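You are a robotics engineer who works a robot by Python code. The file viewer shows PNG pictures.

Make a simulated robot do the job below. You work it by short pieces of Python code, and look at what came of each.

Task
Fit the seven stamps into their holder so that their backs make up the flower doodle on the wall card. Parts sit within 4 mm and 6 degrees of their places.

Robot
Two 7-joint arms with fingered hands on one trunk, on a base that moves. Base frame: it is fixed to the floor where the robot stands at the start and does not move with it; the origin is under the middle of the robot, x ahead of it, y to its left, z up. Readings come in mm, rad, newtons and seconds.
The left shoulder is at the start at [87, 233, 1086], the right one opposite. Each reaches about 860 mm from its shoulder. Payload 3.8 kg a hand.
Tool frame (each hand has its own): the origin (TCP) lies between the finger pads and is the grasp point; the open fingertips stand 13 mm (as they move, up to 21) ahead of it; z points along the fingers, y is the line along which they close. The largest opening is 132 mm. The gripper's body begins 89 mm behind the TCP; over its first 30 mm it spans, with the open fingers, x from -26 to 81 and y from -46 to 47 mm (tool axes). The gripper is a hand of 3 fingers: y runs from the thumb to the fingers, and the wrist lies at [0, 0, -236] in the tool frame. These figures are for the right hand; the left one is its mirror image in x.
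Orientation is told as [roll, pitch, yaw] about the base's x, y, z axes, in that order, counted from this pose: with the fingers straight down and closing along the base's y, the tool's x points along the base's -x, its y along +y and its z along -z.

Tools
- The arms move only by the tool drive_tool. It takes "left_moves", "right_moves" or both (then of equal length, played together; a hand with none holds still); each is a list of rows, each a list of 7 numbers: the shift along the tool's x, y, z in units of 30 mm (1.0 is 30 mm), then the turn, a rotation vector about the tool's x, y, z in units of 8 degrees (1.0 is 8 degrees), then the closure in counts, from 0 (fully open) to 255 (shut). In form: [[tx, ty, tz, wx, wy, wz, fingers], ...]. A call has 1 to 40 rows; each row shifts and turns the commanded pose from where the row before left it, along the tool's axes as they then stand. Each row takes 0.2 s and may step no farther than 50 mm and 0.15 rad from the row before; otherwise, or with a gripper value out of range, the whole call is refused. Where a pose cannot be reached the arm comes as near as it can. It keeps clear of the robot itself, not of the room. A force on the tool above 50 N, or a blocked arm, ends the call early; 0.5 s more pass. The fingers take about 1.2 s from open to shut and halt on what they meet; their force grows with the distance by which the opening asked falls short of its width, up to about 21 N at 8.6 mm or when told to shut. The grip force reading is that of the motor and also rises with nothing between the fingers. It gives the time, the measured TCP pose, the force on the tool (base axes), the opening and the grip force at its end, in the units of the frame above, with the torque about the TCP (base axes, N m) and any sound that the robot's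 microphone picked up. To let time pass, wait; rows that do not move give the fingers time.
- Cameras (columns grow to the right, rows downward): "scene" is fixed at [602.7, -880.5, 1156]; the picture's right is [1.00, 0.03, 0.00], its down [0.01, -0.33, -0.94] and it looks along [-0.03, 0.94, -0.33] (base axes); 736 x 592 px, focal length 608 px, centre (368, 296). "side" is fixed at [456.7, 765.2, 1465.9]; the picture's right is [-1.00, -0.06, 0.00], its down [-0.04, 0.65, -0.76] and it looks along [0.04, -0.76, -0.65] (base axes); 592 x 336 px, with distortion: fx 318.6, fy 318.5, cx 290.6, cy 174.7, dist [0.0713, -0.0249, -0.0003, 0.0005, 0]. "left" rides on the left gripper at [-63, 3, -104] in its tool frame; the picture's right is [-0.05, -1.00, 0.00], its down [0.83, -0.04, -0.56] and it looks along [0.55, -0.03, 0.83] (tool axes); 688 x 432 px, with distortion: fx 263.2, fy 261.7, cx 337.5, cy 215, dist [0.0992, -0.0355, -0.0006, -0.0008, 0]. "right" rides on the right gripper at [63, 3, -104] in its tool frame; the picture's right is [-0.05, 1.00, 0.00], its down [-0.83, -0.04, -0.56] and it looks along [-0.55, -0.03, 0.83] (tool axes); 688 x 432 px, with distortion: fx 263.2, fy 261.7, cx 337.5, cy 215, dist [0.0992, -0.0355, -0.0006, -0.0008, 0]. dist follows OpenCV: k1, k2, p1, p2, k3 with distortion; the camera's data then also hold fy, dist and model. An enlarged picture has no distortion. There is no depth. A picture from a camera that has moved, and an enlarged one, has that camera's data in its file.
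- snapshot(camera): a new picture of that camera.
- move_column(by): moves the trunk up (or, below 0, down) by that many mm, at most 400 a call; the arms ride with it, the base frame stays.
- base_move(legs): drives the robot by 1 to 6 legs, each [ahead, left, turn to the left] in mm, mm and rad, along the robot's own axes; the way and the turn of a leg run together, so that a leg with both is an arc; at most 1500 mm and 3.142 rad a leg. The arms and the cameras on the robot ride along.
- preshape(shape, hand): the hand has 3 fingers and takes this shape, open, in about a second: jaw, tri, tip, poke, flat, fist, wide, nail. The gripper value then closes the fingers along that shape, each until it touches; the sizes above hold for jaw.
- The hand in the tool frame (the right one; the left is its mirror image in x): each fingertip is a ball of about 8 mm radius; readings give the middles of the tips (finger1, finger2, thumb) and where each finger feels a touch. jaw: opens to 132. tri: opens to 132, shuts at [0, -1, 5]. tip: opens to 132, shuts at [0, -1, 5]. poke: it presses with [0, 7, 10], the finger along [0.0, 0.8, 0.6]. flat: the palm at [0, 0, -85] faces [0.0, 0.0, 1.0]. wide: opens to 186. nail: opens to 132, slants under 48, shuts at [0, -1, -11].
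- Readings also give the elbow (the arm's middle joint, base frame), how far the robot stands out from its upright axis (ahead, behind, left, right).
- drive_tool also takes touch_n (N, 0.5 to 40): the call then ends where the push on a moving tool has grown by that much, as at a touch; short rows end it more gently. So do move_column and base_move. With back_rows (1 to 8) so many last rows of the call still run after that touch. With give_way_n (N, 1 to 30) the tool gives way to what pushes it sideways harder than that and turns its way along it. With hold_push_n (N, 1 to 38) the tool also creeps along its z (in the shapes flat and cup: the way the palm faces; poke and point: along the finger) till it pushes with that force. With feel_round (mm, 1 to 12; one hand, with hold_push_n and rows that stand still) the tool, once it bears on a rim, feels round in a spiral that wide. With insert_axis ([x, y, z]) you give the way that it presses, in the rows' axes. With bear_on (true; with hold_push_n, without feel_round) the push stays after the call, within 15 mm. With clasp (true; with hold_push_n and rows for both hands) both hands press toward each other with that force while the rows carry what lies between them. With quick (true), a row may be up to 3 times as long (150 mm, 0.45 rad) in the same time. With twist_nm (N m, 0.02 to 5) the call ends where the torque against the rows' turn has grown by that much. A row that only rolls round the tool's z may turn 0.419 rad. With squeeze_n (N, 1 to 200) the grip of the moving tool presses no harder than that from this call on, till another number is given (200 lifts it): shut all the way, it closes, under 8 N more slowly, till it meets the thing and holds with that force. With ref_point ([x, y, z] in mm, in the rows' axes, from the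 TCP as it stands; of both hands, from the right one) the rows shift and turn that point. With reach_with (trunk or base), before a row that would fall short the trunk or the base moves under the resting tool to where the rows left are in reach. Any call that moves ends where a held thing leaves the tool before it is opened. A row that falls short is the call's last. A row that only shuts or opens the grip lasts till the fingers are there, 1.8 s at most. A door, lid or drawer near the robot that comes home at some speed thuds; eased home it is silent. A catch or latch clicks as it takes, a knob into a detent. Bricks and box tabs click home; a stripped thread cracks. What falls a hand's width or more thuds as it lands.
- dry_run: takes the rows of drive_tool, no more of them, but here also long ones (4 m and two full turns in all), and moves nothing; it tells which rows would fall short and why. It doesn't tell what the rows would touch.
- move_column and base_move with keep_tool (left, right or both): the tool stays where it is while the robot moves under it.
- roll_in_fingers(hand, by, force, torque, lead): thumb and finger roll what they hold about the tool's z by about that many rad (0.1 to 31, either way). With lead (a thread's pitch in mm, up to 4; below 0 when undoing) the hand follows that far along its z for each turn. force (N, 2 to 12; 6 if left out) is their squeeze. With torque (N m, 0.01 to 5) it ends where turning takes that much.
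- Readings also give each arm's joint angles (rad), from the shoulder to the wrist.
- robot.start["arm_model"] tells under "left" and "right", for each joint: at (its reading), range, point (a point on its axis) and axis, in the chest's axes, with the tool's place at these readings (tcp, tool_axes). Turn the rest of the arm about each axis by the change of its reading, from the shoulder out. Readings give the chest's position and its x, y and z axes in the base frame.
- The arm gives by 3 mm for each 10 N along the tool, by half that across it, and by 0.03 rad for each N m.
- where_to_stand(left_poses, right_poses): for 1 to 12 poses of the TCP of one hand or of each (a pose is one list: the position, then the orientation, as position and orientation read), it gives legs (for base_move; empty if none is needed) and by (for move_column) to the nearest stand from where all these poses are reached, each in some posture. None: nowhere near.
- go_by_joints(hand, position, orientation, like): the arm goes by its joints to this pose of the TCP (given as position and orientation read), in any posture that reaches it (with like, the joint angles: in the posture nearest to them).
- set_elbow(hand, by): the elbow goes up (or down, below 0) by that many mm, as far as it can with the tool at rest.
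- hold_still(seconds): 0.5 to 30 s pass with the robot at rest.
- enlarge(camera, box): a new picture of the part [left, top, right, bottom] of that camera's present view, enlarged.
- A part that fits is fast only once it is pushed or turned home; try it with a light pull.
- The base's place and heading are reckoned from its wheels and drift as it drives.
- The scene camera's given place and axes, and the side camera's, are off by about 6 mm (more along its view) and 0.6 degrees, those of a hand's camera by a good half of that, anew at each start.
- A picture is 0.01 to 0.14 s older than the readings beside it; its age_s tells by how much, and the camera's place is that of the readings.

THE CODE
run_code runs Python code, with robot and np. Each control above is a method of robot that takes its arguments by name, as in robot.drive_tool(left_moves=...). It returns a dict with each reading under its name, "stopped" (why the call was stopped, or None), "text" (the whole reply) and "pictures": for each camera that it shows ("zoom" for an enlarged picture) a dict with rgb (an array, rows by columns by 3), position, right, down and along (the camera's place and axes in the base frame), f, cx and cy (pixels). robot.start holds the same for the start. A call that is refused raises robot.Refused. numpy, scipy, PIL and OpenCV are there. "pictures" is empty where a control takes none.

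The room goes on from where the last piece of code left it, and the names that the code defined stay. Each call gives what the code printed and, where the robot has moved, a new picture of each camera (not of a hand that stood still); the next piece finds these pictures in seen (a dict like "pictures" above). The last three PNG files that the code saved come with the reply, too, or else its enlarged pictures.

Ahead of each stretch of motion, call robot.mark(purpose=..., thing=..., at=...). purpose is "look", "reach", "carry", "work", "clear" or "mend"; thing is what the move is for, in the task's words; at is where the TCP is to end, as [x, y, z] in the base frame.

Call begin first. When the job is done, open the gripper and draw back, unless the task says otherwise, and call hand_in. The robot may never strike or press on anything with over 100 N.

Request:
begin()

```text
The code runs in /workdir/runs/start0.
clock: 0.0
left_position: [435.7, 55.1, 1077.3]
left_orientation: [-0.001, 0.0, 0.001]
left_contact_force: [-0.3, -0.3, 0.0]
left_wrist_torque: [0.0, 0.01, -0.01]
left_opening: 131.8
left_finger_force: 0.0
left_shape: jaw
left_fingertips: [[-11.9, 74.5, 5.5], [13.3, 74.1, 3.9], [-0.1, -75.0, 4.2]]
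left_joint angles: [2.236, 0.859, -0.979, 1.703, -1.196, 1.958, -0.101]
left_elbow: [380.5, 320.4, 1189.5]
right_position: [379.7, -221.1, 1078.7]
right_orientation: [-0.001, 0.0, 0.001]
right_contact_force: [-0.3, 0.1, 0.3]
right_wrist_torque: [0.0, 0.02, 0.01]
right_opening: 131.9
right_finger_force: 0.1
right_shape: jaw
right_fingertips: [[11.9, 74.8, 5.2], [-11.4, 74.2, 5.3], [0.1, -74.8, 4.3]]
right_joint angles: [2.051, 1.388, -0.777, 2.047, 2.129, -2.011, -0.25]
right_elbow: [287.9, -469.1, 1176.0]
trunk travel left (down, up): [-375.0, 107.0]
robot x, y, heading: [-2.3, -1.0, 0.002]
stands out: [523.0, 280.0, 389.0, 541.0]
chest position: [42.0, -0.5, 1073.8]
chest axes: [[0.8929, 0.0, -0.4503], [0.0, 1.0, 0.0], [0.4503, 0.0, 0.8929]]
at 0 s; pictures: scene, right, left, side
```

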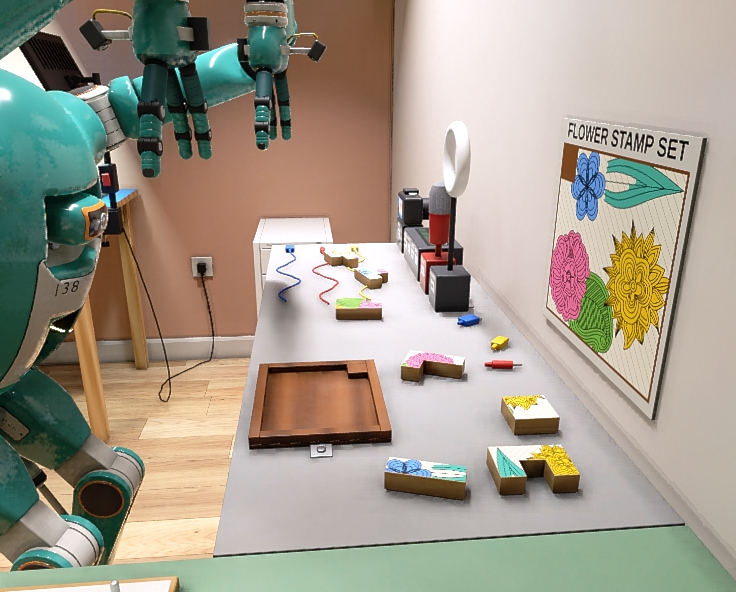

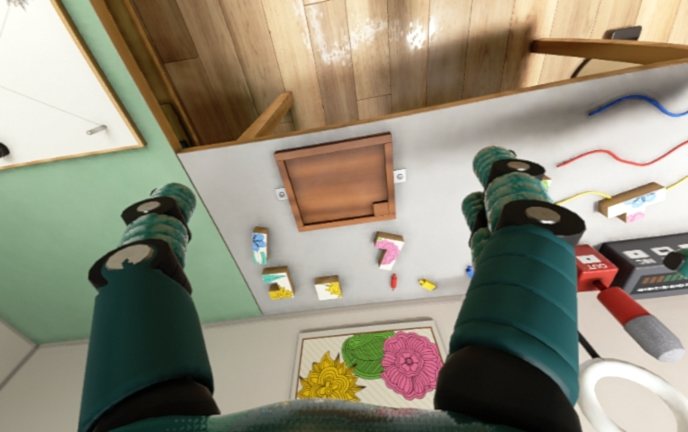

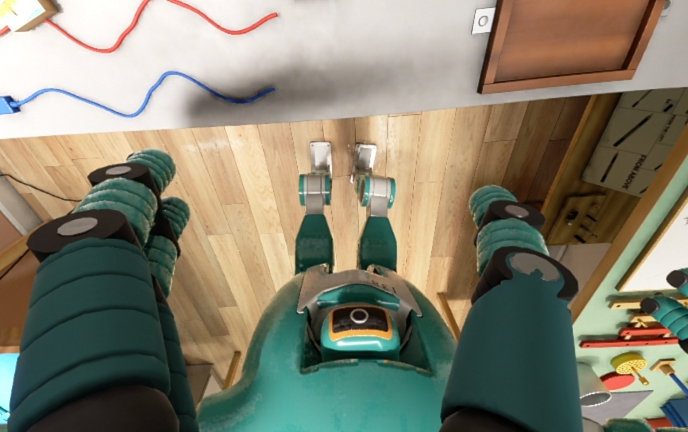

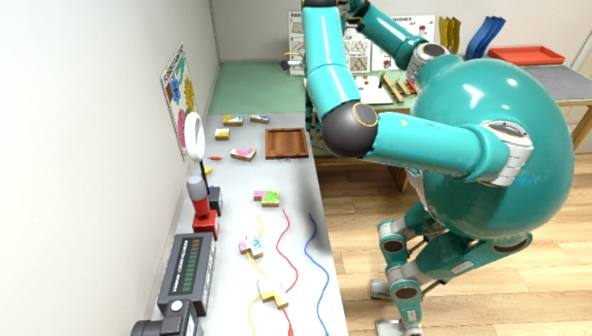

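```python
import numpy as np, cv2, json
from PIL import Image
print(robot.start.keys())
for k,v in robot.start['pictures'].items():
    print(k,{a:(b if a!='rgb' else b.shape) for a,b in v.items()})
def save(name,rgb): Image.fromarray(rgb).save(name)
Z={}
def zoom(cam,box,name=None):
    r=robot.enlarge(camera=cam,box=box)
    p=r['pictures']['zoom']
    if name:
        Z[name]=p; save(name+'.png',p['rgb'])
    return p
p=zoom('scene',[530,105,720,430],'card')
print({a:(b if a!='rgb' else b.shape) for a,b in p.items()})
p=zoom('scene',[370,335,600,510],'near')
p=zoom('scene',[300,235,410,330],'far')
```

```text
dict_keys(['stopped', 'text', 'clock', 'left_position', 'left_orientation', 'left_contact_force', 'left_wrist_torque', 'left_opening', 'left_finger_force', 'left_shape', 'left_fingertips', 'left_joint angles', 'left_elbow', 'right_position', 'right_orientation', 'right_contact_force', 'right_wrist_torque', 'right_opening', 'right_finger_force', 'right_shape', 'right_fingertips', 'right_joint angles', 'right_elbow', 'trunk travel left (down, up)', 'robot x, y, heading', 'stands out', 'chest position', 'chest axes', 'pictures', 'arm_model'])
scene {'position': array([ 602.7, -880.5, 1156. ]), 'right': array([0.9996, 0.0294, 0.    ]), 'down': array([ 0.0097, -0.3292, -0.9442]), 'along': array([-0.0277,  0.9438, -0.3293]), 'f': 608.5, 'cx': 368.0, 'cy': 296.0, 'age_s': 0.037, 'rgb': (592, 736, 3)}
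right {'position': array([ 316.2, -216.4, 1181.8]), 'right': array([5.260e-02, 9.986e-01, 3.000e-04]), 'down': array([ 0.831 , -0.0439,  0.5545]), 'along': array([ 0.5537, -0.0288, -0.8322]), 'f': 263.2, 'cx': 337.5, 'cy': 215.0, 'fy': 261.7, 'dist': array([ 0.0992, -0.0355, -0.0006, -0.0008,  0.    ]), 'model': 'radial', 'age_s': 0.027, 'rgb': (432, 688, 3)}
left {'position': array([ 499. ,   57.6, 1181.3]), 'right': array([ 5.160e-02, -9.986e-01, -1.000e-04]), 'down': array([-0.8305, -0.043 ,  0.5552]), 'along': array([-0.5545, -0.0286, -0.8317]), 'f': 263.2, 'cx': 337.5, 'cy': 215.0, 'fy': 261.7, 'dist': array([ 0.0992, -0.0355, -0.0006, -0.0008,  0.    ]), 'model': 'radial', 'age_s': 0.051, 'rgb': (432, 688, 3)}
side {'position': array([ 456.7,  765.2, 1465.9]), 'right': array([-0.9984, -0.0569,  0.    ]), 'down': array([-0.0369,  0.6476, -0.7611]), 'along': array([ 0.0433, -0.7599, -0.6486]), 'f': 318.6, 'cx': 290.6, 'cy': 174.7, 'fy': 318.5, 'dist': array([ 0.0713, -0.0249, -0.0003,  0.0005,  0.    ]), 'model': 'radial', 'age_s': 0.056, 'rgb': (336, 592, 3)}
{'position': array([ 602.7, -880.5, 1156. ]), 'right': array([0.9996, 0.0294, 0.    ]), 'down': array([ 0.0097, -0.3292, -0.9442]), 'along': array([-0.0277,  0.9438, -0.3293]), 'f': 1108.4, 'cx': 65.7, 'cy': 347.9, 'age_s': 0.037, 'rgb': (592, 736, 3)}
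at 0 s; pictures: card.png, near.png, far.png
```

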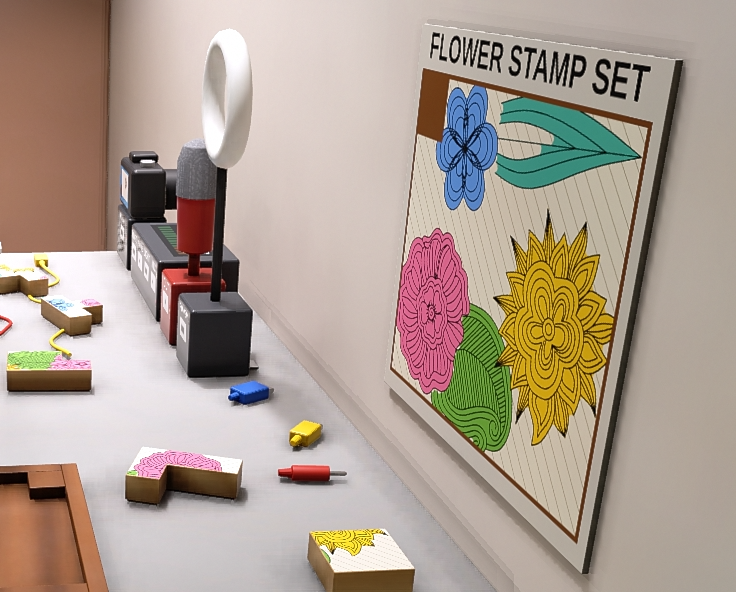

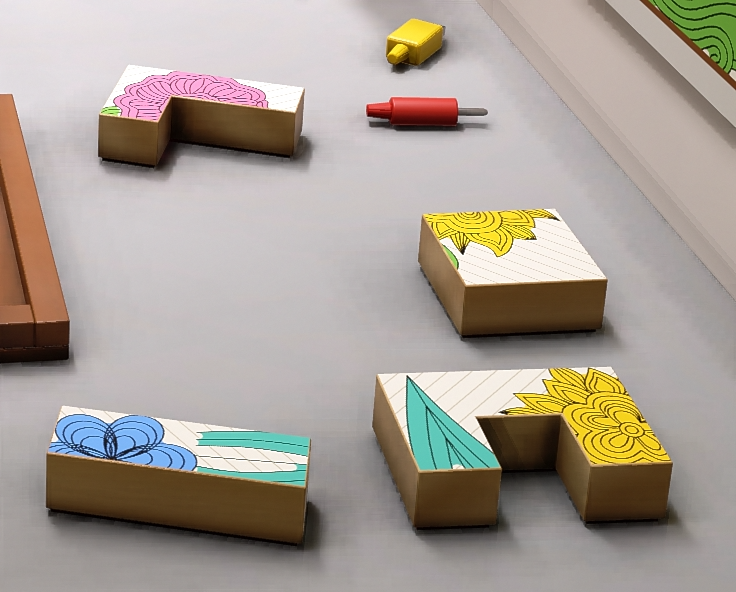

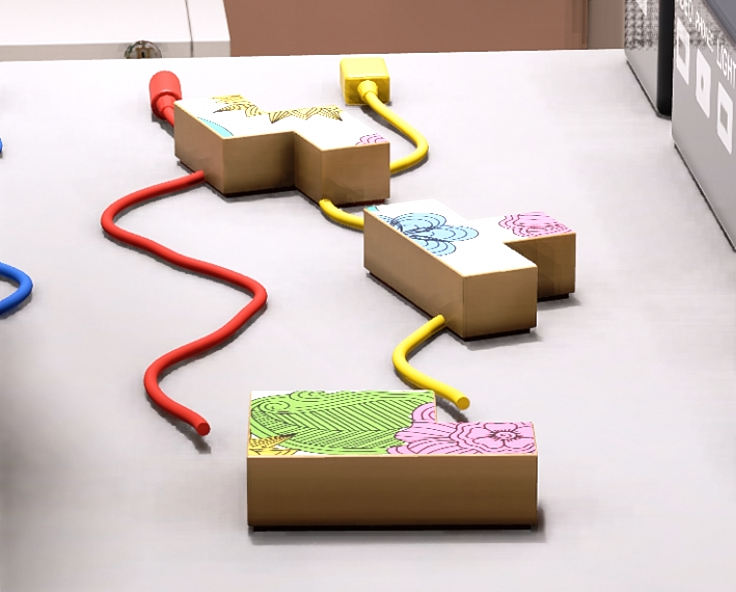

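```python
p=zoom('scene',[235,340,405,470],'holder')
p=zoom('side',[225,180,315,325],'sidefar')
p=zoom('side',[205,100,315,175],'sidenear')
```

```text
at 0 s; pictures: holder.png, sidefar.png, sidenear.png
```

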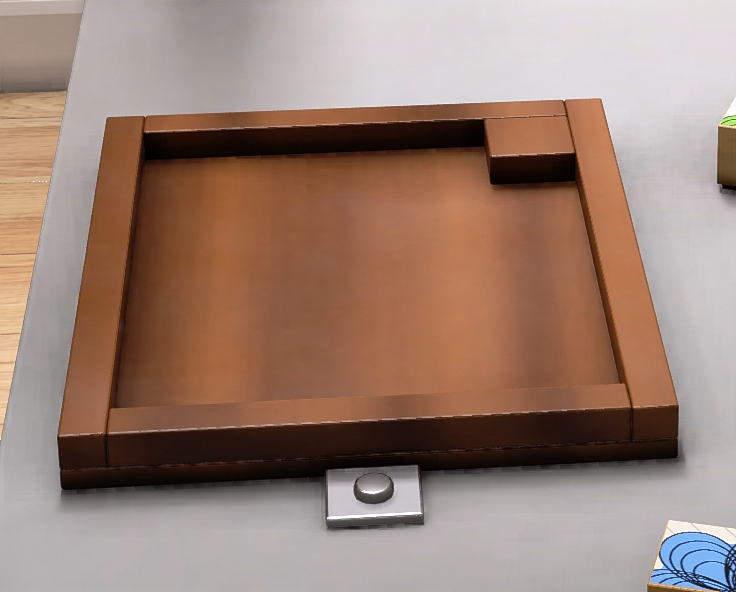

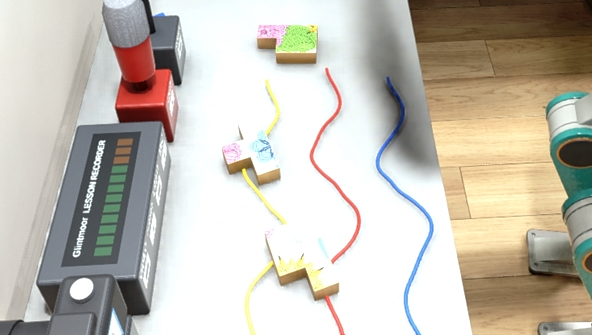

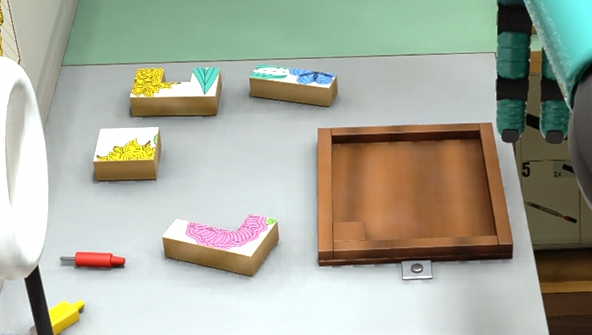

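```python
p=zoom('right',[260,120,420,245],'rholder')
p=zoom('right',[240,215,420,310],'rnear')
p=zoom('right',[280,310,460,420],'rcard')
```

```text
at 0 s; pictures: rholder.png, rnear.png, rcard.png
```

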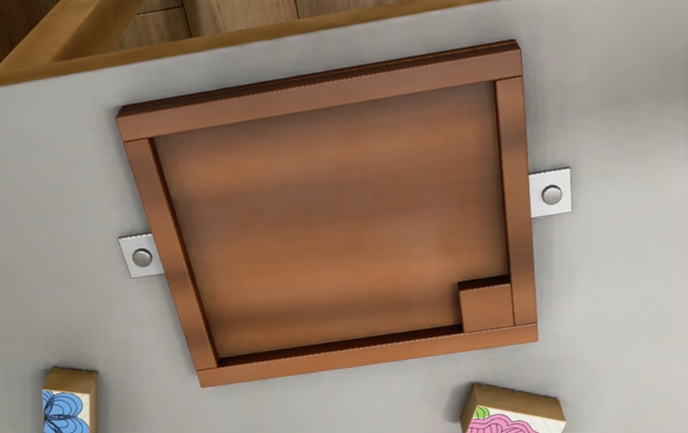

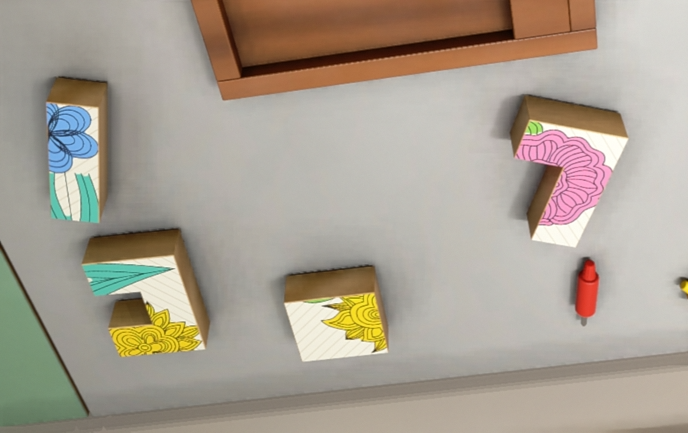

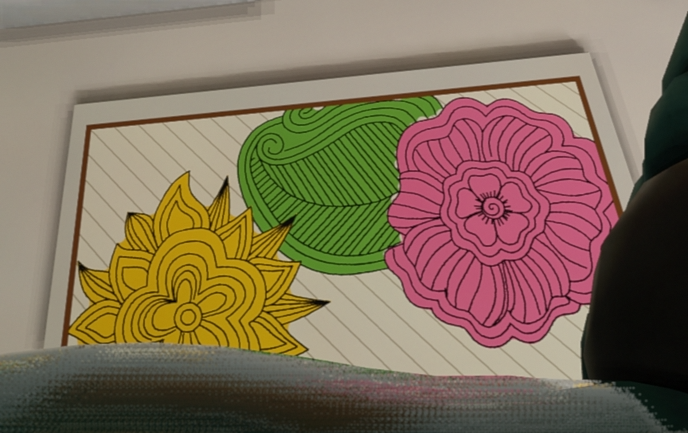

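```python
def ray(p,uv):
    u,v=uv
    if 'dist' in p and p.get('dist') is not None:
        K=np.array([[p['f'],0,p['cx']],[0,p.get('fy',p['f']),p['cy']],[0,0,1]])
        x,y=cv2.undistortPoints(np.array([[[u,v]]],float),K,np.array(p['dist'],float))[0,0]
    else:
        x=(u-p['cx'])/p['f']; y=(v-p['cy'])/p.get('fy',p['f'])
    d=np.array(p['right'])*x+np.array(p['down'])*y+np.array(p['along'])
    return np.array(p['position'],float),d/np.linalg.norm(d)
def tri(obs):
    A=np.zeros((3,3));b=np.zeros(3);R=[]
    for p,uv in obs:
        o,d=ray(p,uv);M=np.eye(3)-np.outer(d,d);A+=M;b+=M@o;R.append((o,M))
    X=np.linalg.solve(A,b)
    return X,[round(float(np.linalg.norm(M@(X-o))),1) for o,M in R]
def onz(p,uv,z):
    o,d=ray(p,uv);return o+d*(z-o[2])/d[2]
def proj(p,X):
    X=np.asarray(X,float);D=X-np.array(p['position'])
    x=D@np.array(p['right']);y=D@np.array(p['down']);z=D@np.array(p['along'])
    x=x/z;y=y/z
    if p.get('dist') is not None:
        k1,k2,p1,p2,k3=p['dist'];r2=x*x+y*y;s=1+k1*r2+k2*r2*r2+k3*r2**3
        x,y=x*s+2*p1*x*y+p2*(r2+2*x*x),y*s+p1*(r2+2*y*y)+2*p2*x*y
    return np.stack([p['cx']+p['f']*x,p['cy']+p.get('fy',p['f'])*y],-1)
np.set_printoptions(precision=1,suppress=True,linewidth=150)
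for n,a,b,c in [('--',(58,436),(116,118),(492,123)),('+-',(678,404),(200,387),(317,128)),('++',(601,98),(538,341),(318,251)),('-+',(107,117),(521,49),(512,244))]:
    print(n,tri([(Z['holder'],a),(Z['rholder'],b),(Z['sidenear'],c)]),tri([(Z['holder'],a),(Z['rholder'],b)]))
# square stamp top
for a,b,c in [((465,287),(285,303),(160,127)),((607,279),(302,361),(99,128)),((556,208),(388,351),(94,161)),((423,214),(376,292),(156,160))]:
    print(tri([(Z['near'],a),(Z['rnear'],b),(Z['sidenear'],c)]),tri([(Z['near'],a),(Z['rnear'],b)]))
# card inner corners (bottom)
print(tri([(Z['card'],(578,541)),(Z['rcard'],(87,126))]),tri([(Z['card'],(391,369)),(Z['rcard'],(580,77))]))
for k in Z: print(k,Z[k]['f'],Z[k].get('fy'),Z[k]['cx'],Z[k]['cy'],Z[k].get('dist'))
```

```text
-- (array([ 460.2, -317.3,  793.3]), [4.5, 4.1, 6.4]) (array([ 457.2, -319.2,  798.2]), [0.9, 0.9])
+- (array([ 613.2, -299.5,  793. ]), [4.8, 5.9, 6.0]) (array([ 609. , -302.2,  797.7]), [3.2, 3.2])
++ (array([ 591.4, -121. ,  793.7]), [5.8, 5.4, 5.9]) (array([ 586.6, -126.4,  799.8]), [2.6, 2.6])
-+ (array([ 438.9, -139.9,  794.1]), [6.5, 4.4, 7.5]) (array([ 435.2, -144.9,  801.4]), [0.8, 0.8])
(array([ 750.2, -282.7,  798.8]), [4.2, 5.1, 4.0]) (array([ 746.3, -285.5,  802.4]), [3.2, 3.2])
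(array([ 801.4, -277.3,  798.9]), [4.9, 6.3, 4.8]) (array([ 796. , -280.5,  802.8]), [3.9, 3.9])
(array([ 794.9, -227.1,  798.9]), [5.3, 6.2, 4.1]) (array([ 790.1, -230.8,  803.1]), [4.3, 4.3])
(array([ 744.1, -232. ,  798.9]), [4.7, 5.2, 3.7]) (array([ 740.5, -235.2,  802.9]), [3.7, 3.7])
(array([ 871.3, -321.7,  845.1]), [4.7, 4.7]) (array([835.4, -46.3, 846.4]), [3.8, 3.8])
card 1108.4 None 65.7 347.9 None
near 1947.2 None -6.4 -108.8 None
far 3792.0 None 449.0 380.1 None
holder 2634.5 None 575.8 -175.9 None
sidefar 745.8 None 343.9 -12.6 None
sidenear 1427.0 None 432.0 333.1 None
rholder 915.4 None 335.2 328.1 None
rnear 1017.2 None 371.7 34.0 None
rcard 1030.0 None 221.2 -352.1 None
at 0 s; pictures: none, as the robot has not moved
```

```python
c=zoom('scene',[540,135,700,410]);Z['card2']=c
# corners of picture, from 'card' zoom -> card2
def conv(p,q,uv):
    o,d=ray(p,uv);return proj(q,o+d*1000)
src=np.array([conv(Z['card'],c,uv) for uv in [(423,69),(651,122),(577,539),(392,368)]],np.float32)
S=140
H=cv2.getPerspectiveTransform(src,np.array([[0,0],[6*S,0],[6*S,5*S],[0,5*S]],np.float32))
card=cv2.warpPerspective(c['rgb'],H,(6*S,5*S),flags=cv2.INTER_CUBIC)
g=card.copy()
for i in range(7): cv2.line(g,(i*S,0),(i*S,5*S),(255,0,0),1)
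for i in range(6): cv2.line(g,(0,i*S),(6*S,i*S),(255,0,0),1)
save('cardrect.png',g)
def ortho(p,z,x0,x1,y0,y1,s=4):
    # picture up = +x, left = +y
    xs=np.arange(x1,x0,-1/s);ys=np.arange(y1,y0,-1/s)
    X,Y=np.meshgrid(xs,ys,indexing='ij')
    uv=proj(p,np.stack([X,Y,np.full_like(X,z)],-1)).astype(np.float32)
    return cv2.remap(p['rgb'],uv[...,0],uv[...,1],cv2.INTER_CUBIC)
save('o1.png',ortho(Z['near'],800,580,820,-430,-100,3))
save('o2.png',ortho(Z['far'],800,470,640,0,420,2.5))
```

```text
at 0 s; pictures: cardrect.png, o1.png, o2.png
```

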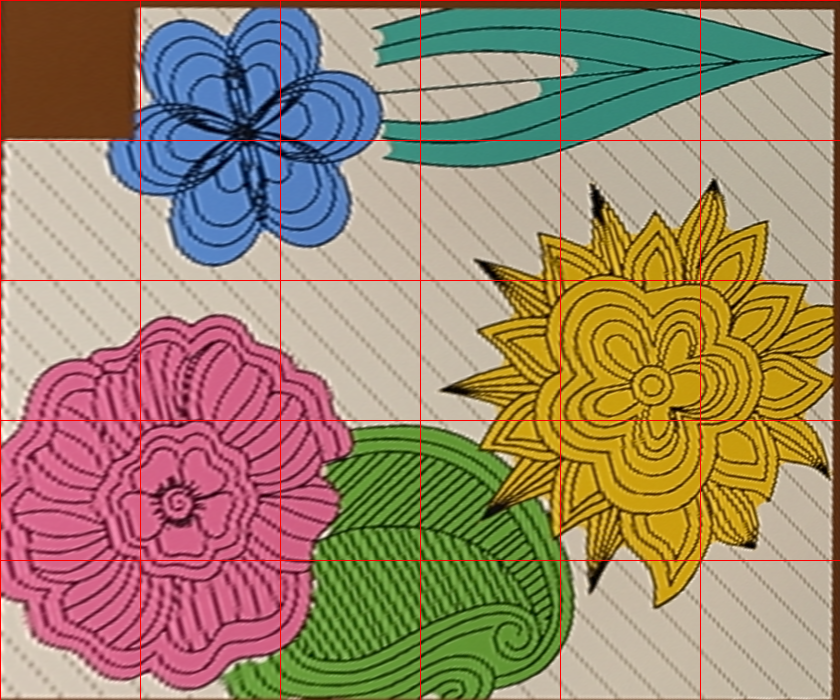

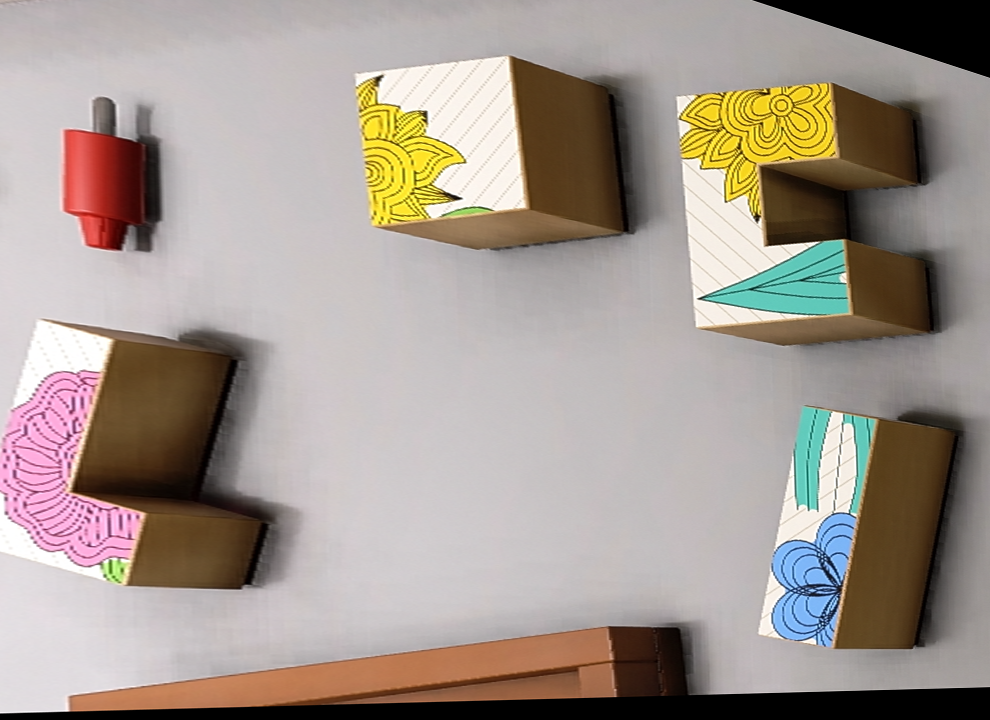

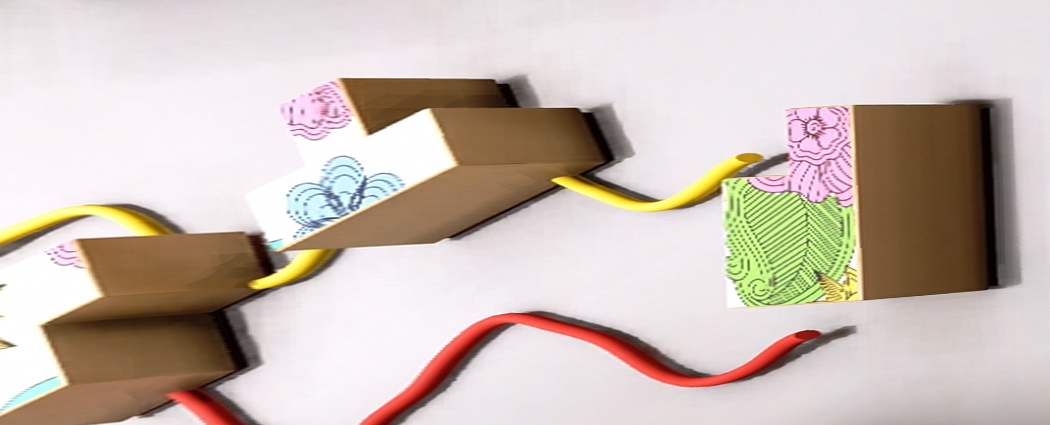

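```python
am=robot.start['arm_model']
for h in am:
    print(h)
    print(am[h])
p=zoom('scene',[478,425,590,505],'sU')
p=zoom('scene',[375,435,480,510],'sI')
p=zoom('scene',[480,370,580,450],'sO')
```

```text
left
{'at': [2.23559, 0.85905, -0.97913, 1.70344, -1.19625, 1.95826, -0.10193], 'range': [[-1.15192, 2.96706], [-0.40143, 2.56563], [-2.56563, 2.56563], [0.03491, 2.51327], [-2.86234, 2.86234], [-2.00713, 2.00713], [-3.00197, 3.00197]], 'point': [[20.0, 173.9, 0.0], [36.1, 233.2, 31.5], [100.6, 267.2, 95.0], [251.2, 320.6, 257.1], [262.6, 239.8, 314.3], [245.2, 53.4, 391.2], [270.0, 53.4, 342.1]], 'axis': [[0.0, -0.9553, -0.2955], [-0.6169, -0.2326, 0.7519], [-0.6672, -0.3522, -0.6564], [0.7449, -0.3127, -0.5894], [0.086, 0.921, -0.38], [0.8883, 0.1019, 0.4479], [-0.4502, 0.0001, 0.8929]], 'slides': [False, False, False, False, False, False, False], 'tcp': [351.6, 53.4, 180.2], 'tool_axes': [[-0.8929, -0.0001, -0.4502], [0.0, 1.0, -0.0001], [0.4502, -0.0001, -0.8929]]}
right
{'at': [2.04989, 1.38789, -0.7772, 2.04745, 2.12895, -2.0101, -0.24993], 'range': [[-1.15192, 2.96706], [-0.40143, 2.56563], [-2.56563, 2.56563], [0.03491, 2.51327], [-2.86234, 2.86234], [-2.00713, 2.00713], [-3.00197, 3.00197]], 'point': [[20.0, -173.9, 0.0], [38.1, -234.1, 28.5], [78.0, -309.8, 73.6], [177.5, -469.2, 201.9], [192.2, -398.4, 270.5], [193.9, -220.9, 367.8], [218.7, -220.9, 318.7]], 'axis': [[0.0, -0.9553, 0.2955], [0.461, -0.2622, -0.8478], [0.4121, -0.7828, 0.4663], [-0.8836, -0.2184, 0.4142], [0.0085, 0.8769, 0.4806], [0.8651, -0.2475, 0.4363], [0.4503, 0.0, -0.8929]], 'slides': [False, False, False, False, False, False, False], 'tcp': [300.4, -220.9, 156.8], 'tool_axes': [[-0.8929, 0.0001, -0.4503], [0.0001, 1.0, 0.0], [0.4503, 0.0, -0.8929]]}
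at 0 s; pictures: sU.png, sI.png, sO.png
```

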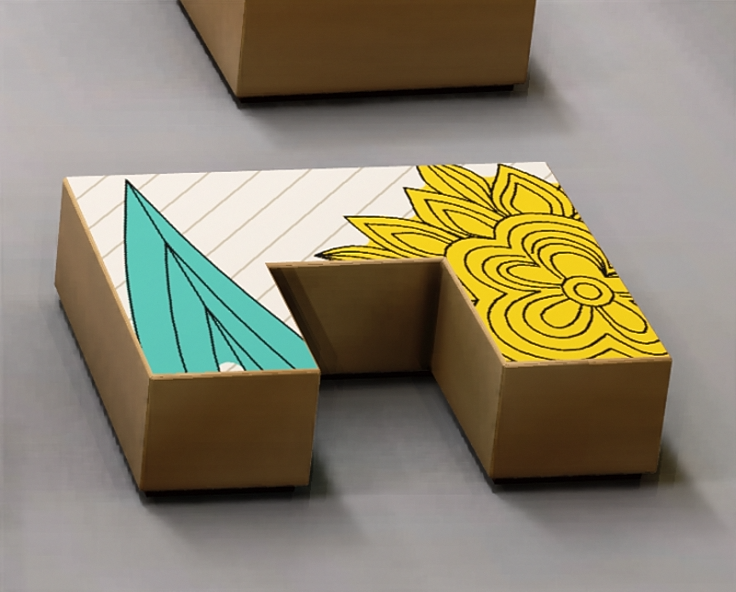

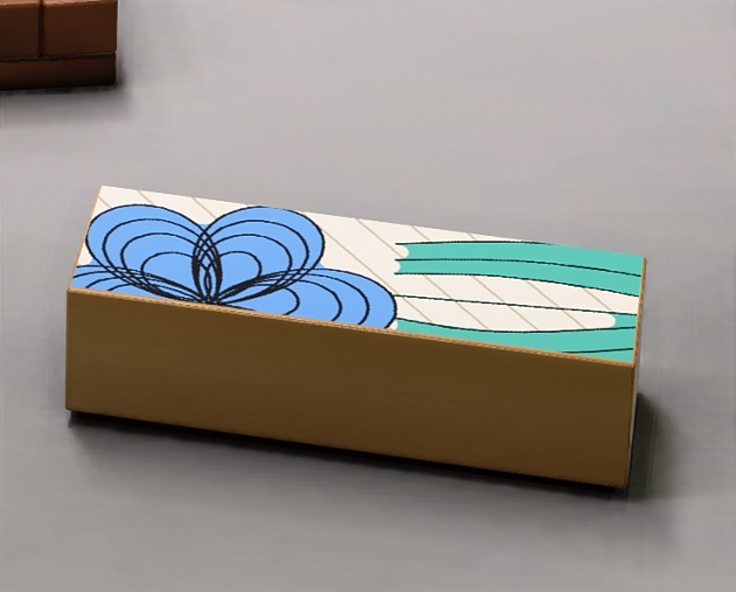

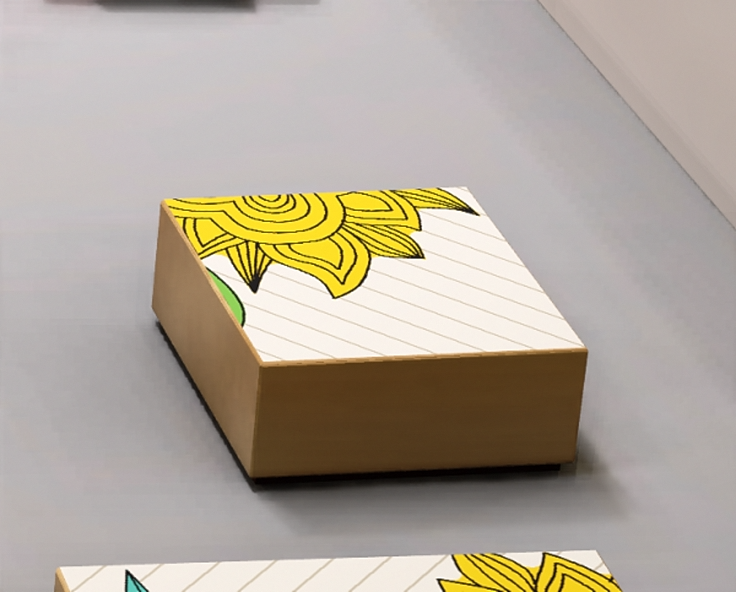

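```python
p=zoom('scene',[385,330,480,400],'sL')
p=zoom('scene',[315,270,405,335],'sP')
p=zoom('scene',[312,235,402,300],'sTS')
```

```text
at 0 s; pictures: sL.png, sP.png, sTS.png
```

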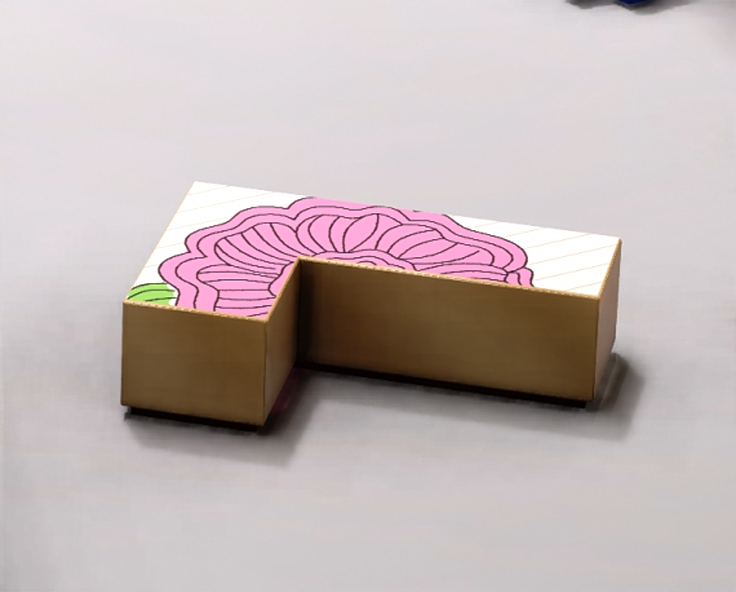

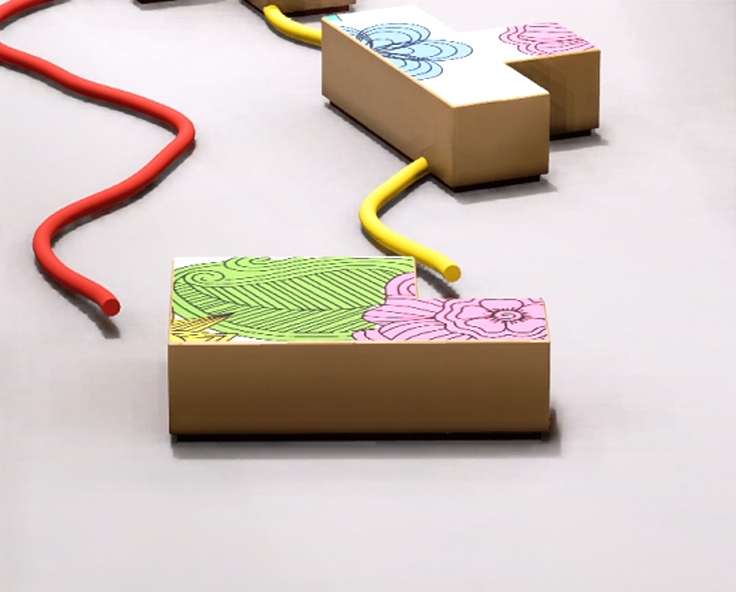

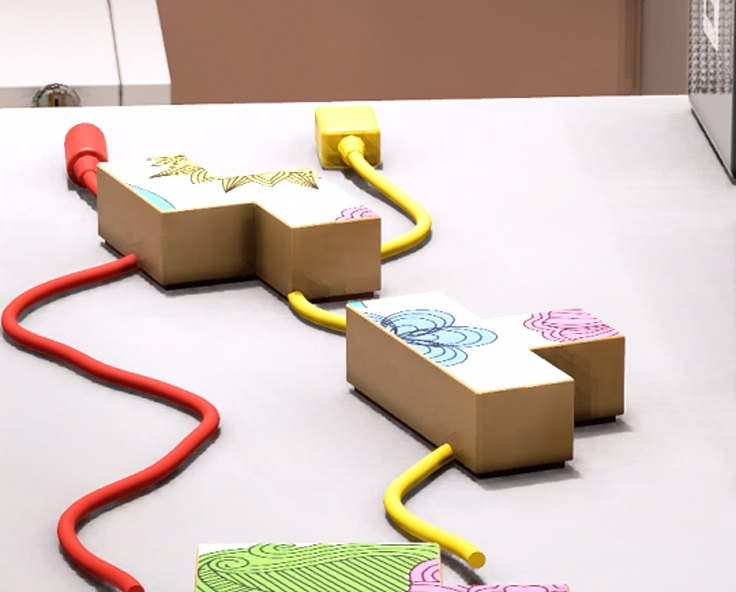

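```python
p=zoom('side',[235,175,300,220],'dP')
p=zoom('side',[222,225,287,270],'dT')
p=zoom('side',[240,270,305,315],'dS')
```

```text
at 0 s; pictures: dP.png, dT.png, dS.png
```

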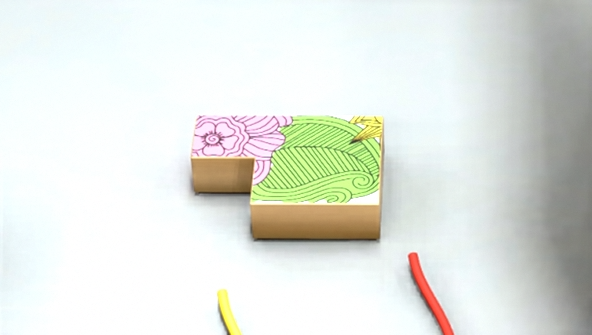

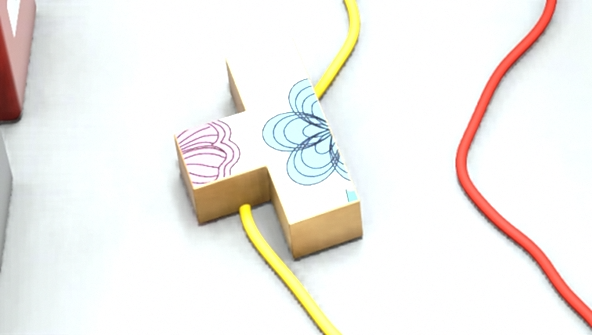

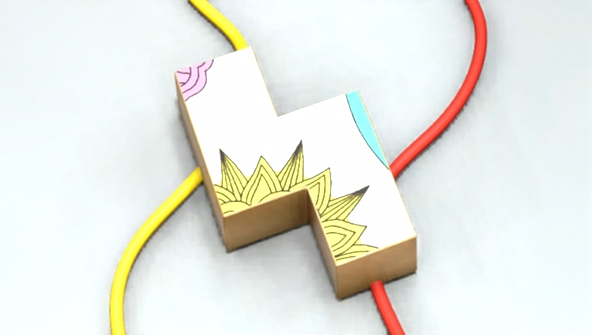

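```python
p=zoom('left',[460,0,688,120],'lholder')
p=zoom('left',[0,0,130,80],'lS')
p=zoom('right',[520,150,688,250],'rT')
```

```text
at 0 s; pictures: lholder.png, lS.png, rT.png
```

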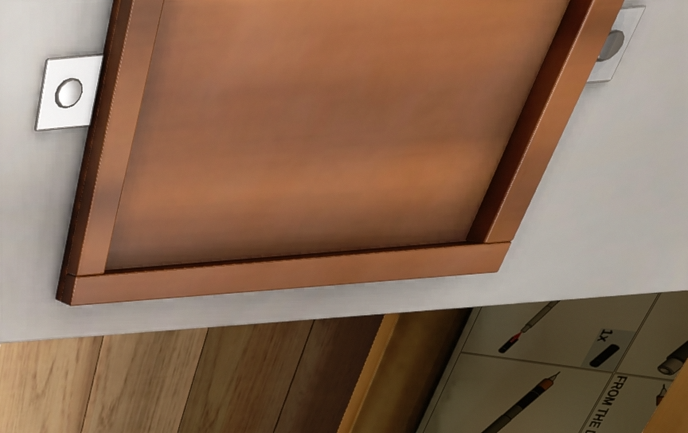

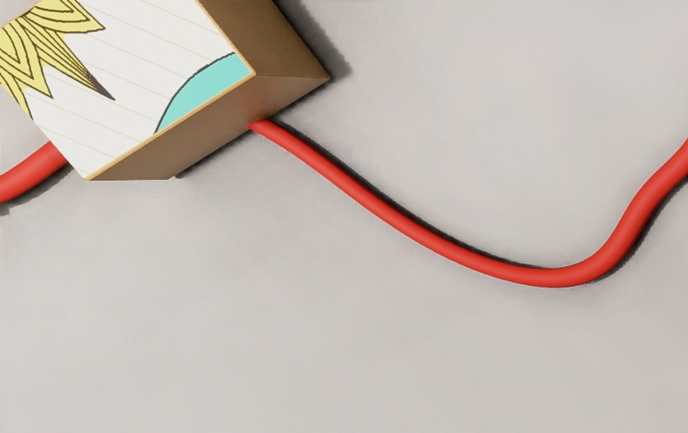

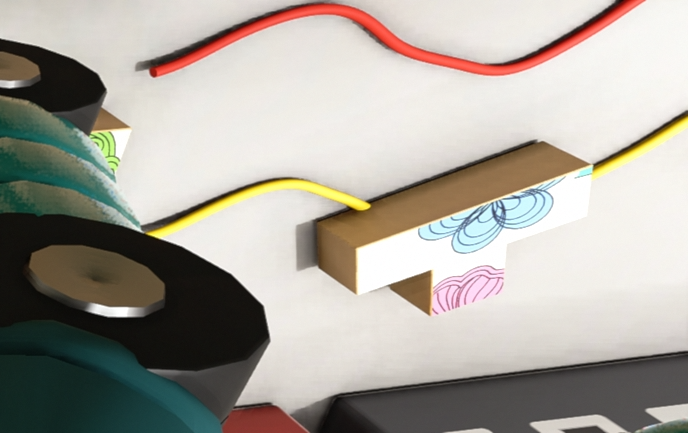

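```python
from scipy.optimize import least_squares
from scipy.spatial.transform import Rotation as Rot
OUT={'I':[(0,1),(0,4),(1,4),(1,1)],
'U':[(0,4),(0,6),(3,6),(3,4),(2,4),(2,5),(1,5),(1,4)],
'O':[(3,4),(3,6),(5,6),(5,4)],
'T':[(1,0),(1,3),(2,3),(2,2),(3,2),(3,1),(2,1),(2,0)],
'L':[(2,0),(2,1),(4,1),(4,2),(5,2),(5,0)],
'P':[(3,1),(3,4),(5,4),(5,2),(4,2),(4,1)],
'S':[(1,3),(1,5),(2,5),(2,4),(3,4),(3,2),(2,2),(2,3)]}
CELLS={'I':[(0,1),(0,2),(0,3)],'U':[(0,4),(0,5),(1,5),(2,5),(2,4)],'O':[(3,4),(3,5),(4,4),(4,5)],'T':[(1,0),(1,1),(1,2),(2,1)],'L':[(2,0),(3,0),(4,0),(4,1)],'P':[(3,1),(3,2),(3,3),(4,2),(4,3)],'S':[(1,3),(1,4),(2,2),(2,3)]}
CEN={k:np.mean(np.array(v)+.5,0) for k,v in CELLS.items()}
def outline(k,p,g):
    V=np.array([[-(r-CEN[k][0])*p,-(c-CEN[k][1])*p] for r,c in OUT[k]])
    n=len(V);W=V.copy()
    for i in range(n):
        for e in (V[i]-V[i-1],V[(i+1)%n]-V[i]):
            e=e/np.linalg.norm(e);W[i]+=g*np.array([e[1],-e[0]])   # clockwise: inward is to the right
    return W
def R2(a): return np.array([[np.cos(a),-np.sin(a)],[np.sin(a),np.cos(a)]])
print(outline('I',26,1))
OBS=[]
def ob(pic,k,top,bot={}):
    for v,uv in top.items(): OBS.append((pic,k,v,'t',uv))
    for v,uv in bot.items(): OBS.append((pic,k,v,'b',uv))
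ob('sU','U',{(0,6):(64,178),(0,4):(149,377),(1,4):(319,372),(1,5):(269,264),(2,5):(443,259),(2,4):(503,365),(3,4):(671,359),(3,6):(546,162)},{(0,4):(141,491),(1,4):(310,485),(2,4):(490,479),(3,4):(656,472),(0,6):(55,287)})
ob('sI','I',{(0,1):(101,185),(0,4):(646,257),(1,4):(635,366),(1,1):(68,290)},{(1,1):(66,408),(1,4):(626,486)})
ob('sO','O',{(3,4):(162,199),(3,6):(467,187),(5,6):(587,349),(5,4):(260,365)},{(5,4):(253,477),(5,6):(575,461),(3,4):(152,308)})
ob('sL','L',{(5,0):(195,182),(2,0):(622,237),(2,1):(599,298),(4,1):(299,259),(4,2):(266,320),(5,2):(123,303)},{(5,2):(121,404),(4,2):(264,424),(2,1):(592,401)})
ob('sP','P',{(3,4):(168,344),(3,1):(550,342),(4,1):(544,298),(4,2):(418,299),(5,2):(414,257),(5,4):(174,258)},{(3,4):(170,434),(3,1):(548,431)})
ob('sTS','T',{(1,0):(476,393),(2,0):(573,378),(2,1):(528,349),(3,1):(625,336),(2,3):(438,291),(1,3):(347,303)},{(1,0):(476,473),(2,0):(572,458),(1,3):(347,381)})
ob('sTS','S',{(2,2):(289,227),(3,2):(380,218),(2,3):(254,202),(1,3):(162,212),(1,5):(98,164)},{(1,3):(164,284),(3,2):(381,290)})
ob('dP','P',{(3,1):(197,116),(3,4):(383,117),(5,4):(381,205),(5,2):(251,204),(4,2):(254,157),(4,1):(191,157)},{(5,4):(380,238),(5,2):(253,238)})
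ob('dT','T',{(2,0):(226,58),(2,1):(246,111),(3,1):(174,135),(3,2):(193,189),(2,2):(267,166),(2,3):(289,224),(1,3):(360,200)})
ob('dS','S',{(3,2):(174,72),(2,2):(251,46),(2,3):(277,116),(1,3):(358,90),(1,5):(416,236),(2,5):(335,265),(2,4):(308,188),(3,4):(223,216)})
ob('lS','S',{(1,3):(254,75),(1,5):(88,180)},{(1,3):(330,78)})
ob('rT','T',{(1,0):(356,248),(2,0):(357,294),(1,3):(592,166),(2,3):(587,215),(3,1):(432,316),(3,2):(503,294),(2,1):(432,270)},{(1,0):(317,221),(1,3):(542,141)})
ob('rnear','I',{(1,1):(46,102),(0,1):(100,107),(0,4):(99,223),(1,4):(51,219)})
ob('rnear','U',{(0,4):(83,264),(0,6):(183,257),(3,6):(205,349),(3,4):(119,357),(2,4):(109,328),(1,4):(94,297)})
ob('rnear','O',{(5,4):(285,303),(3,4):(376,292),(3,6):(388,351),(5,6):(302,361)})
ob('rnear','L',{(5,2):(529,119),(5,0):(628,138),(2,0):(576,247),(2,1):(531,239),(4,2):(515,157),(4,1):(562,166)})
ob('sidenear','O',{(5,4):(160,127),(5,6):(99,128),(3,6):(94,161),(3,4):(156,160)})
ob('sidenear','L',{(2,0):(163,237),(5,0):(253,256),(5,2):(278,220)})
def hob(pic,d):
    for v,uv in d.items(): OBS.append((pic,'H',v,None,uv))
hob('holder',{'o--':(58,436),'o+-':(678,404),'o++':(601,98),'o-+':(107,117),'i--':(110,408),'i+-':(625,383),'i-+':(144,132),'b':(491,156),'by':(484,119),'bx':(575,152),'bf':(490,184),'f-+':(145,160),'t--':(61,489),'t+-':(677,457)})
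hob('rholder',{'o--':(116,118),'o+-':(200,387),'o++':(538,341),'o-+':(521,49),'i--':(149,138),'i-+':(496,81),'i+-':(218,367),'b':(459,291),'by':(511,284),'bx':(464,332)})
hob('lholder',{'o-+':(71,305),'o--':(498,271),'i-+':(104,273),'i--':(485,243)})
hob('sidenear',{'o--':(492,123),'o+-':(317,128),'o++':(318,251),'o-+':(512,244)})
CAM={'sU':'scene','sI':'scene','sO':'scene','sL':'scene','sP':'scene','sTS':'scene','holder':'scene','dP':'side','dT':'side','dS':'side','sidenear':'side','lS':'left','lholder':'left','rT':'right','rnear':'right','rholder':'right'}
def corr(p,e):
    # e: shift (mm) and rotation (deg), in the camera's own axes
    A=np.array([p['right'],p['down'],p['along']],float).T
    U_,_,Vt=np.linalg.svd(A);A=U_@Vt
    q=dict(p);q['position']=np.array(p['position'])+A@e[:3]
    B=A@Rot.from_rotvec(np.radians(e[3:6])).as_matrix()
    q['right'],q['down'],q['along']=B.T
    return q
init=dict(p=26,g=.5,zt=800,hb=20,zr=795,zf=785,z0=777,ia=65,ib=78,w=12,bs=26)
pose0={'H':[525,-220,6.8],'I':[675,-380,82],'U':[775,-370,185],'O':[772,-255,96],'L':[665,-140,-17],'P':[550,70,-90],'T':[570,220,200],'S':[520,340,200]}
names=list(init);pk=list(pose0);cams=['scene','side','left','right']
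def unpack(x):
    G=dict(zip(names,x[:len(names)]));i=len(names)
    P={k:x[i+3*j:i+3*j+3] for j,k in enumerate(pk)};i+=3*len(pk)
    E={k:x[i+6*j:i+6*j+6] for j,k in enumerate(cams)}
    return G,P,E
def hpt(v,G):
    sg={'+':1,'-':-1}
    if v[0]=='b':
        a,b=G['ia']-G['bs'],G['ib']-G['bs'];z=G['zr']
        if v=='by': b=G['ib']
        if v=='bx': a=G['ia']
        if v=='bf': z=G['zf']
        return np.array([a,b]),z
    w=G['w'] if v[0] in 'ot' else 0
    return np.array([sg[v[1]]*(G['ia']+w),sg[v[2]]*(G['ib']+w)]),{'o':G['zr'],'i':G['zr'],'f':G['zf'],'t':G['z0']}[v[0]]
def res(x):
    G,P,E=unpack(x);r=[]
    C={n:corr(Z[n],E[c]) for n,c in CAM.items()}
    O={k:outline(k,G['p'],G['g']) for k in OUT}
    for pic,k,v,l,uv in OBS:
        if k=='H': q,z=hpt(v,G)
        else: q=O[k][OUT[k].index(v)];z=G['zt']-(G['hb'] if l=='b' else 0)
        X=np.r_[R2(np.radians(P[k][2]))@q+P[k][:2],z]
        r+=list((proj(C[pic],X)-uv)/1.0)
    for c in cams:
        s=1 if c in('scene','side') else .55
        r+=list(E[c][:3]/(s*np.array([3.5,3.5,6])))+list(E[c][3:]/(s*.35))
    return np.array(r)
x0=np.r_[[init[n] for n in names],np.concatenate([pose0[k] for k in pk]),np.zeros(24)]
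sol=least_squares(res,x0,loss='soft_l1',f_scale=2)
G,P,E=unpack(sol.x)
cov=np.linalg.inv(sol.jac.T@sol.jac);sG,sP,sE=unpack(np.sqrt(np.diag(cov)))
np.set_printoptions(precision=2)
print({k:(round(v,2),round(sG[k],2)) for k,v in G.items()})
for k in P: print(k,P[k],sP[k])
for k in E: print(k,E[k],sE[k])
r=res(sol.x)[:2*len(OBS)].reshape(-1,2);print(r.std())
for o,e in zip(OBS,r):
    if np.abs(e).max()>2.2: print(o,e)
```

```text
[[ 12.  38.]
 [ 12. -38.]
 [-12. -38.]
 [-12.  38.]]
{'p': (np.float64(25.99), np.float64(0.14)), 'g': (np.float64(0.51), np.float64(0.04)), 'zt': (np.float64(799.11), np.float64(2.36)), 'hb': (np.float64(19.63), np.float64(0.12)), 'zr': (np.float64(793.23), np.float64(2.39)), 'zf': (np.float64(783.83), np.float64(2.43)), 'z0': (np.float64(778.02), np.float64(2.44)), 'ia': (np.float64(65.33), np.float64(0.35)), 'ib': (np.float64(78.48), np.float64(0.42)), 'w': (np.float64(11.86), np.float64(0.13)), 'bs': (np.float64(25.74), np.float64(0.23))}
H [ 527.28 -220.25    6.91] [1.75 1.9  0.13]
I [ 647.07 -379.01   78.9 ] [2.03 2.29 0.18]
U [ 753.04 -358.89  184.72] [2.34 2.3  0.15]
O [ 775.16 -255.66   96.5 ] [2.38 2.11 0.18]
L [ 668.86 -130.42  -16.07] [2.02 1.93 0.19]
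P [559.88  83.96 -87.01] [1.83 2.17 0.2 ]
T [582.68 260.74 205.56] [1.98 2.72 0.17]
S [515.55 389.43 204.28] [2.01 3.22 0.18]
scene [-2.54  2.7   2.13 -0.21  0.5  -0.07] [2.41 2.15 4.16 0.02 0.11 0.06]
side [  4.07   2.07 -10.64   0.22   0.    -0.2 ] [2.69 2.54 5.28 0.09 0.12 0.13]
left [ 4.13 -1.01  3.88 -0.12  0.13  0.37] [2.13 1.62 2.1  0.18 0.1  0.12]
right [ 2.34  3.06 -3.51 -0.1   0.14 -0.17] [1.87 1.9  1.96 0.1  0.09 0.1 ]
0.9332925877420196
('sU', 'U', (0, 6), 'b', (55, 287)) [ 0.07 -2.72]
('dP', 'P', (5, 4), 't', (381, 205)) [-2.47 -0.51]
('rnear', 'U', (0, 6), 't', (183, 257)) [-9.08 -1.83]
at 0 s; pictures: none, as the robot has not moved
```

```python
st=robot.start
def Rtool(o): return Rot.from_euler('xyz',o).as_matrix()@np.diag([-1.,1,-1])
def tips(r,h): return np.array(r[h+'_position'])+np.array(r[h+'_fingertips'])@Rtool(r[h+'_orientation']).T
def circ(p,X,rad,img,col=(255,0,0)):
    uv=proj(p,X);d=(X-p['position'])@p['along']
    cv2.circle(img,tuple(np.round(uv*8).astype(int)),int(8*rad*p['f']/d),col,1,cv2.LINE_AA,3)
for n,box,h in [('fR',[115,60,245,185],'right'),('fL',[220,65,330,160],'left')]:
    p=zoom('scene',box,n);img=p['rgb'].copy();q=corr(p,E['scene'])
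    for X in tips(st,h): circ(q,X,8,img)
    save(n+'.png',img)
rad=np.radians
Lp=[[583,261,808,0,0,rad(115.6)],[560,84,808,0,0,rad(3)],[515,389,808,0,0,rad(114.3)],[545,-178,815,0,0,rad(-83.1)],[489,-225,815,0,0,rad(96.9)],[557,-252,815,0,0,rad(-83.1)],[557,-252,880,0,0,rad(-83.1)]]
Rp=[[669,-130,808,0,0,rad(-16)],[647,-379,808,0,0,rad(79)],[753,-359,808,0,0,rad(-85.3)],[775,-256,808,0,0,rad(6.5)],[495,-158,815,0,0,rad(6.9)],[577,-200,815,0,0,rad(6.9)],[560,-270,815,0,0,rad(96.9)],[495,-276,815,0,0,rad(-83)]]
r=robot.where_to_stand(left_poses=Lp,right_poses=Rp);print(r['text'])
```

```text
legs: [[150.0, -225.0, 0.0], [0.0, 0.0, 0.262]]
by: -200.0
at 0 s; pictures: scene, side, fR.png, fL.png
```

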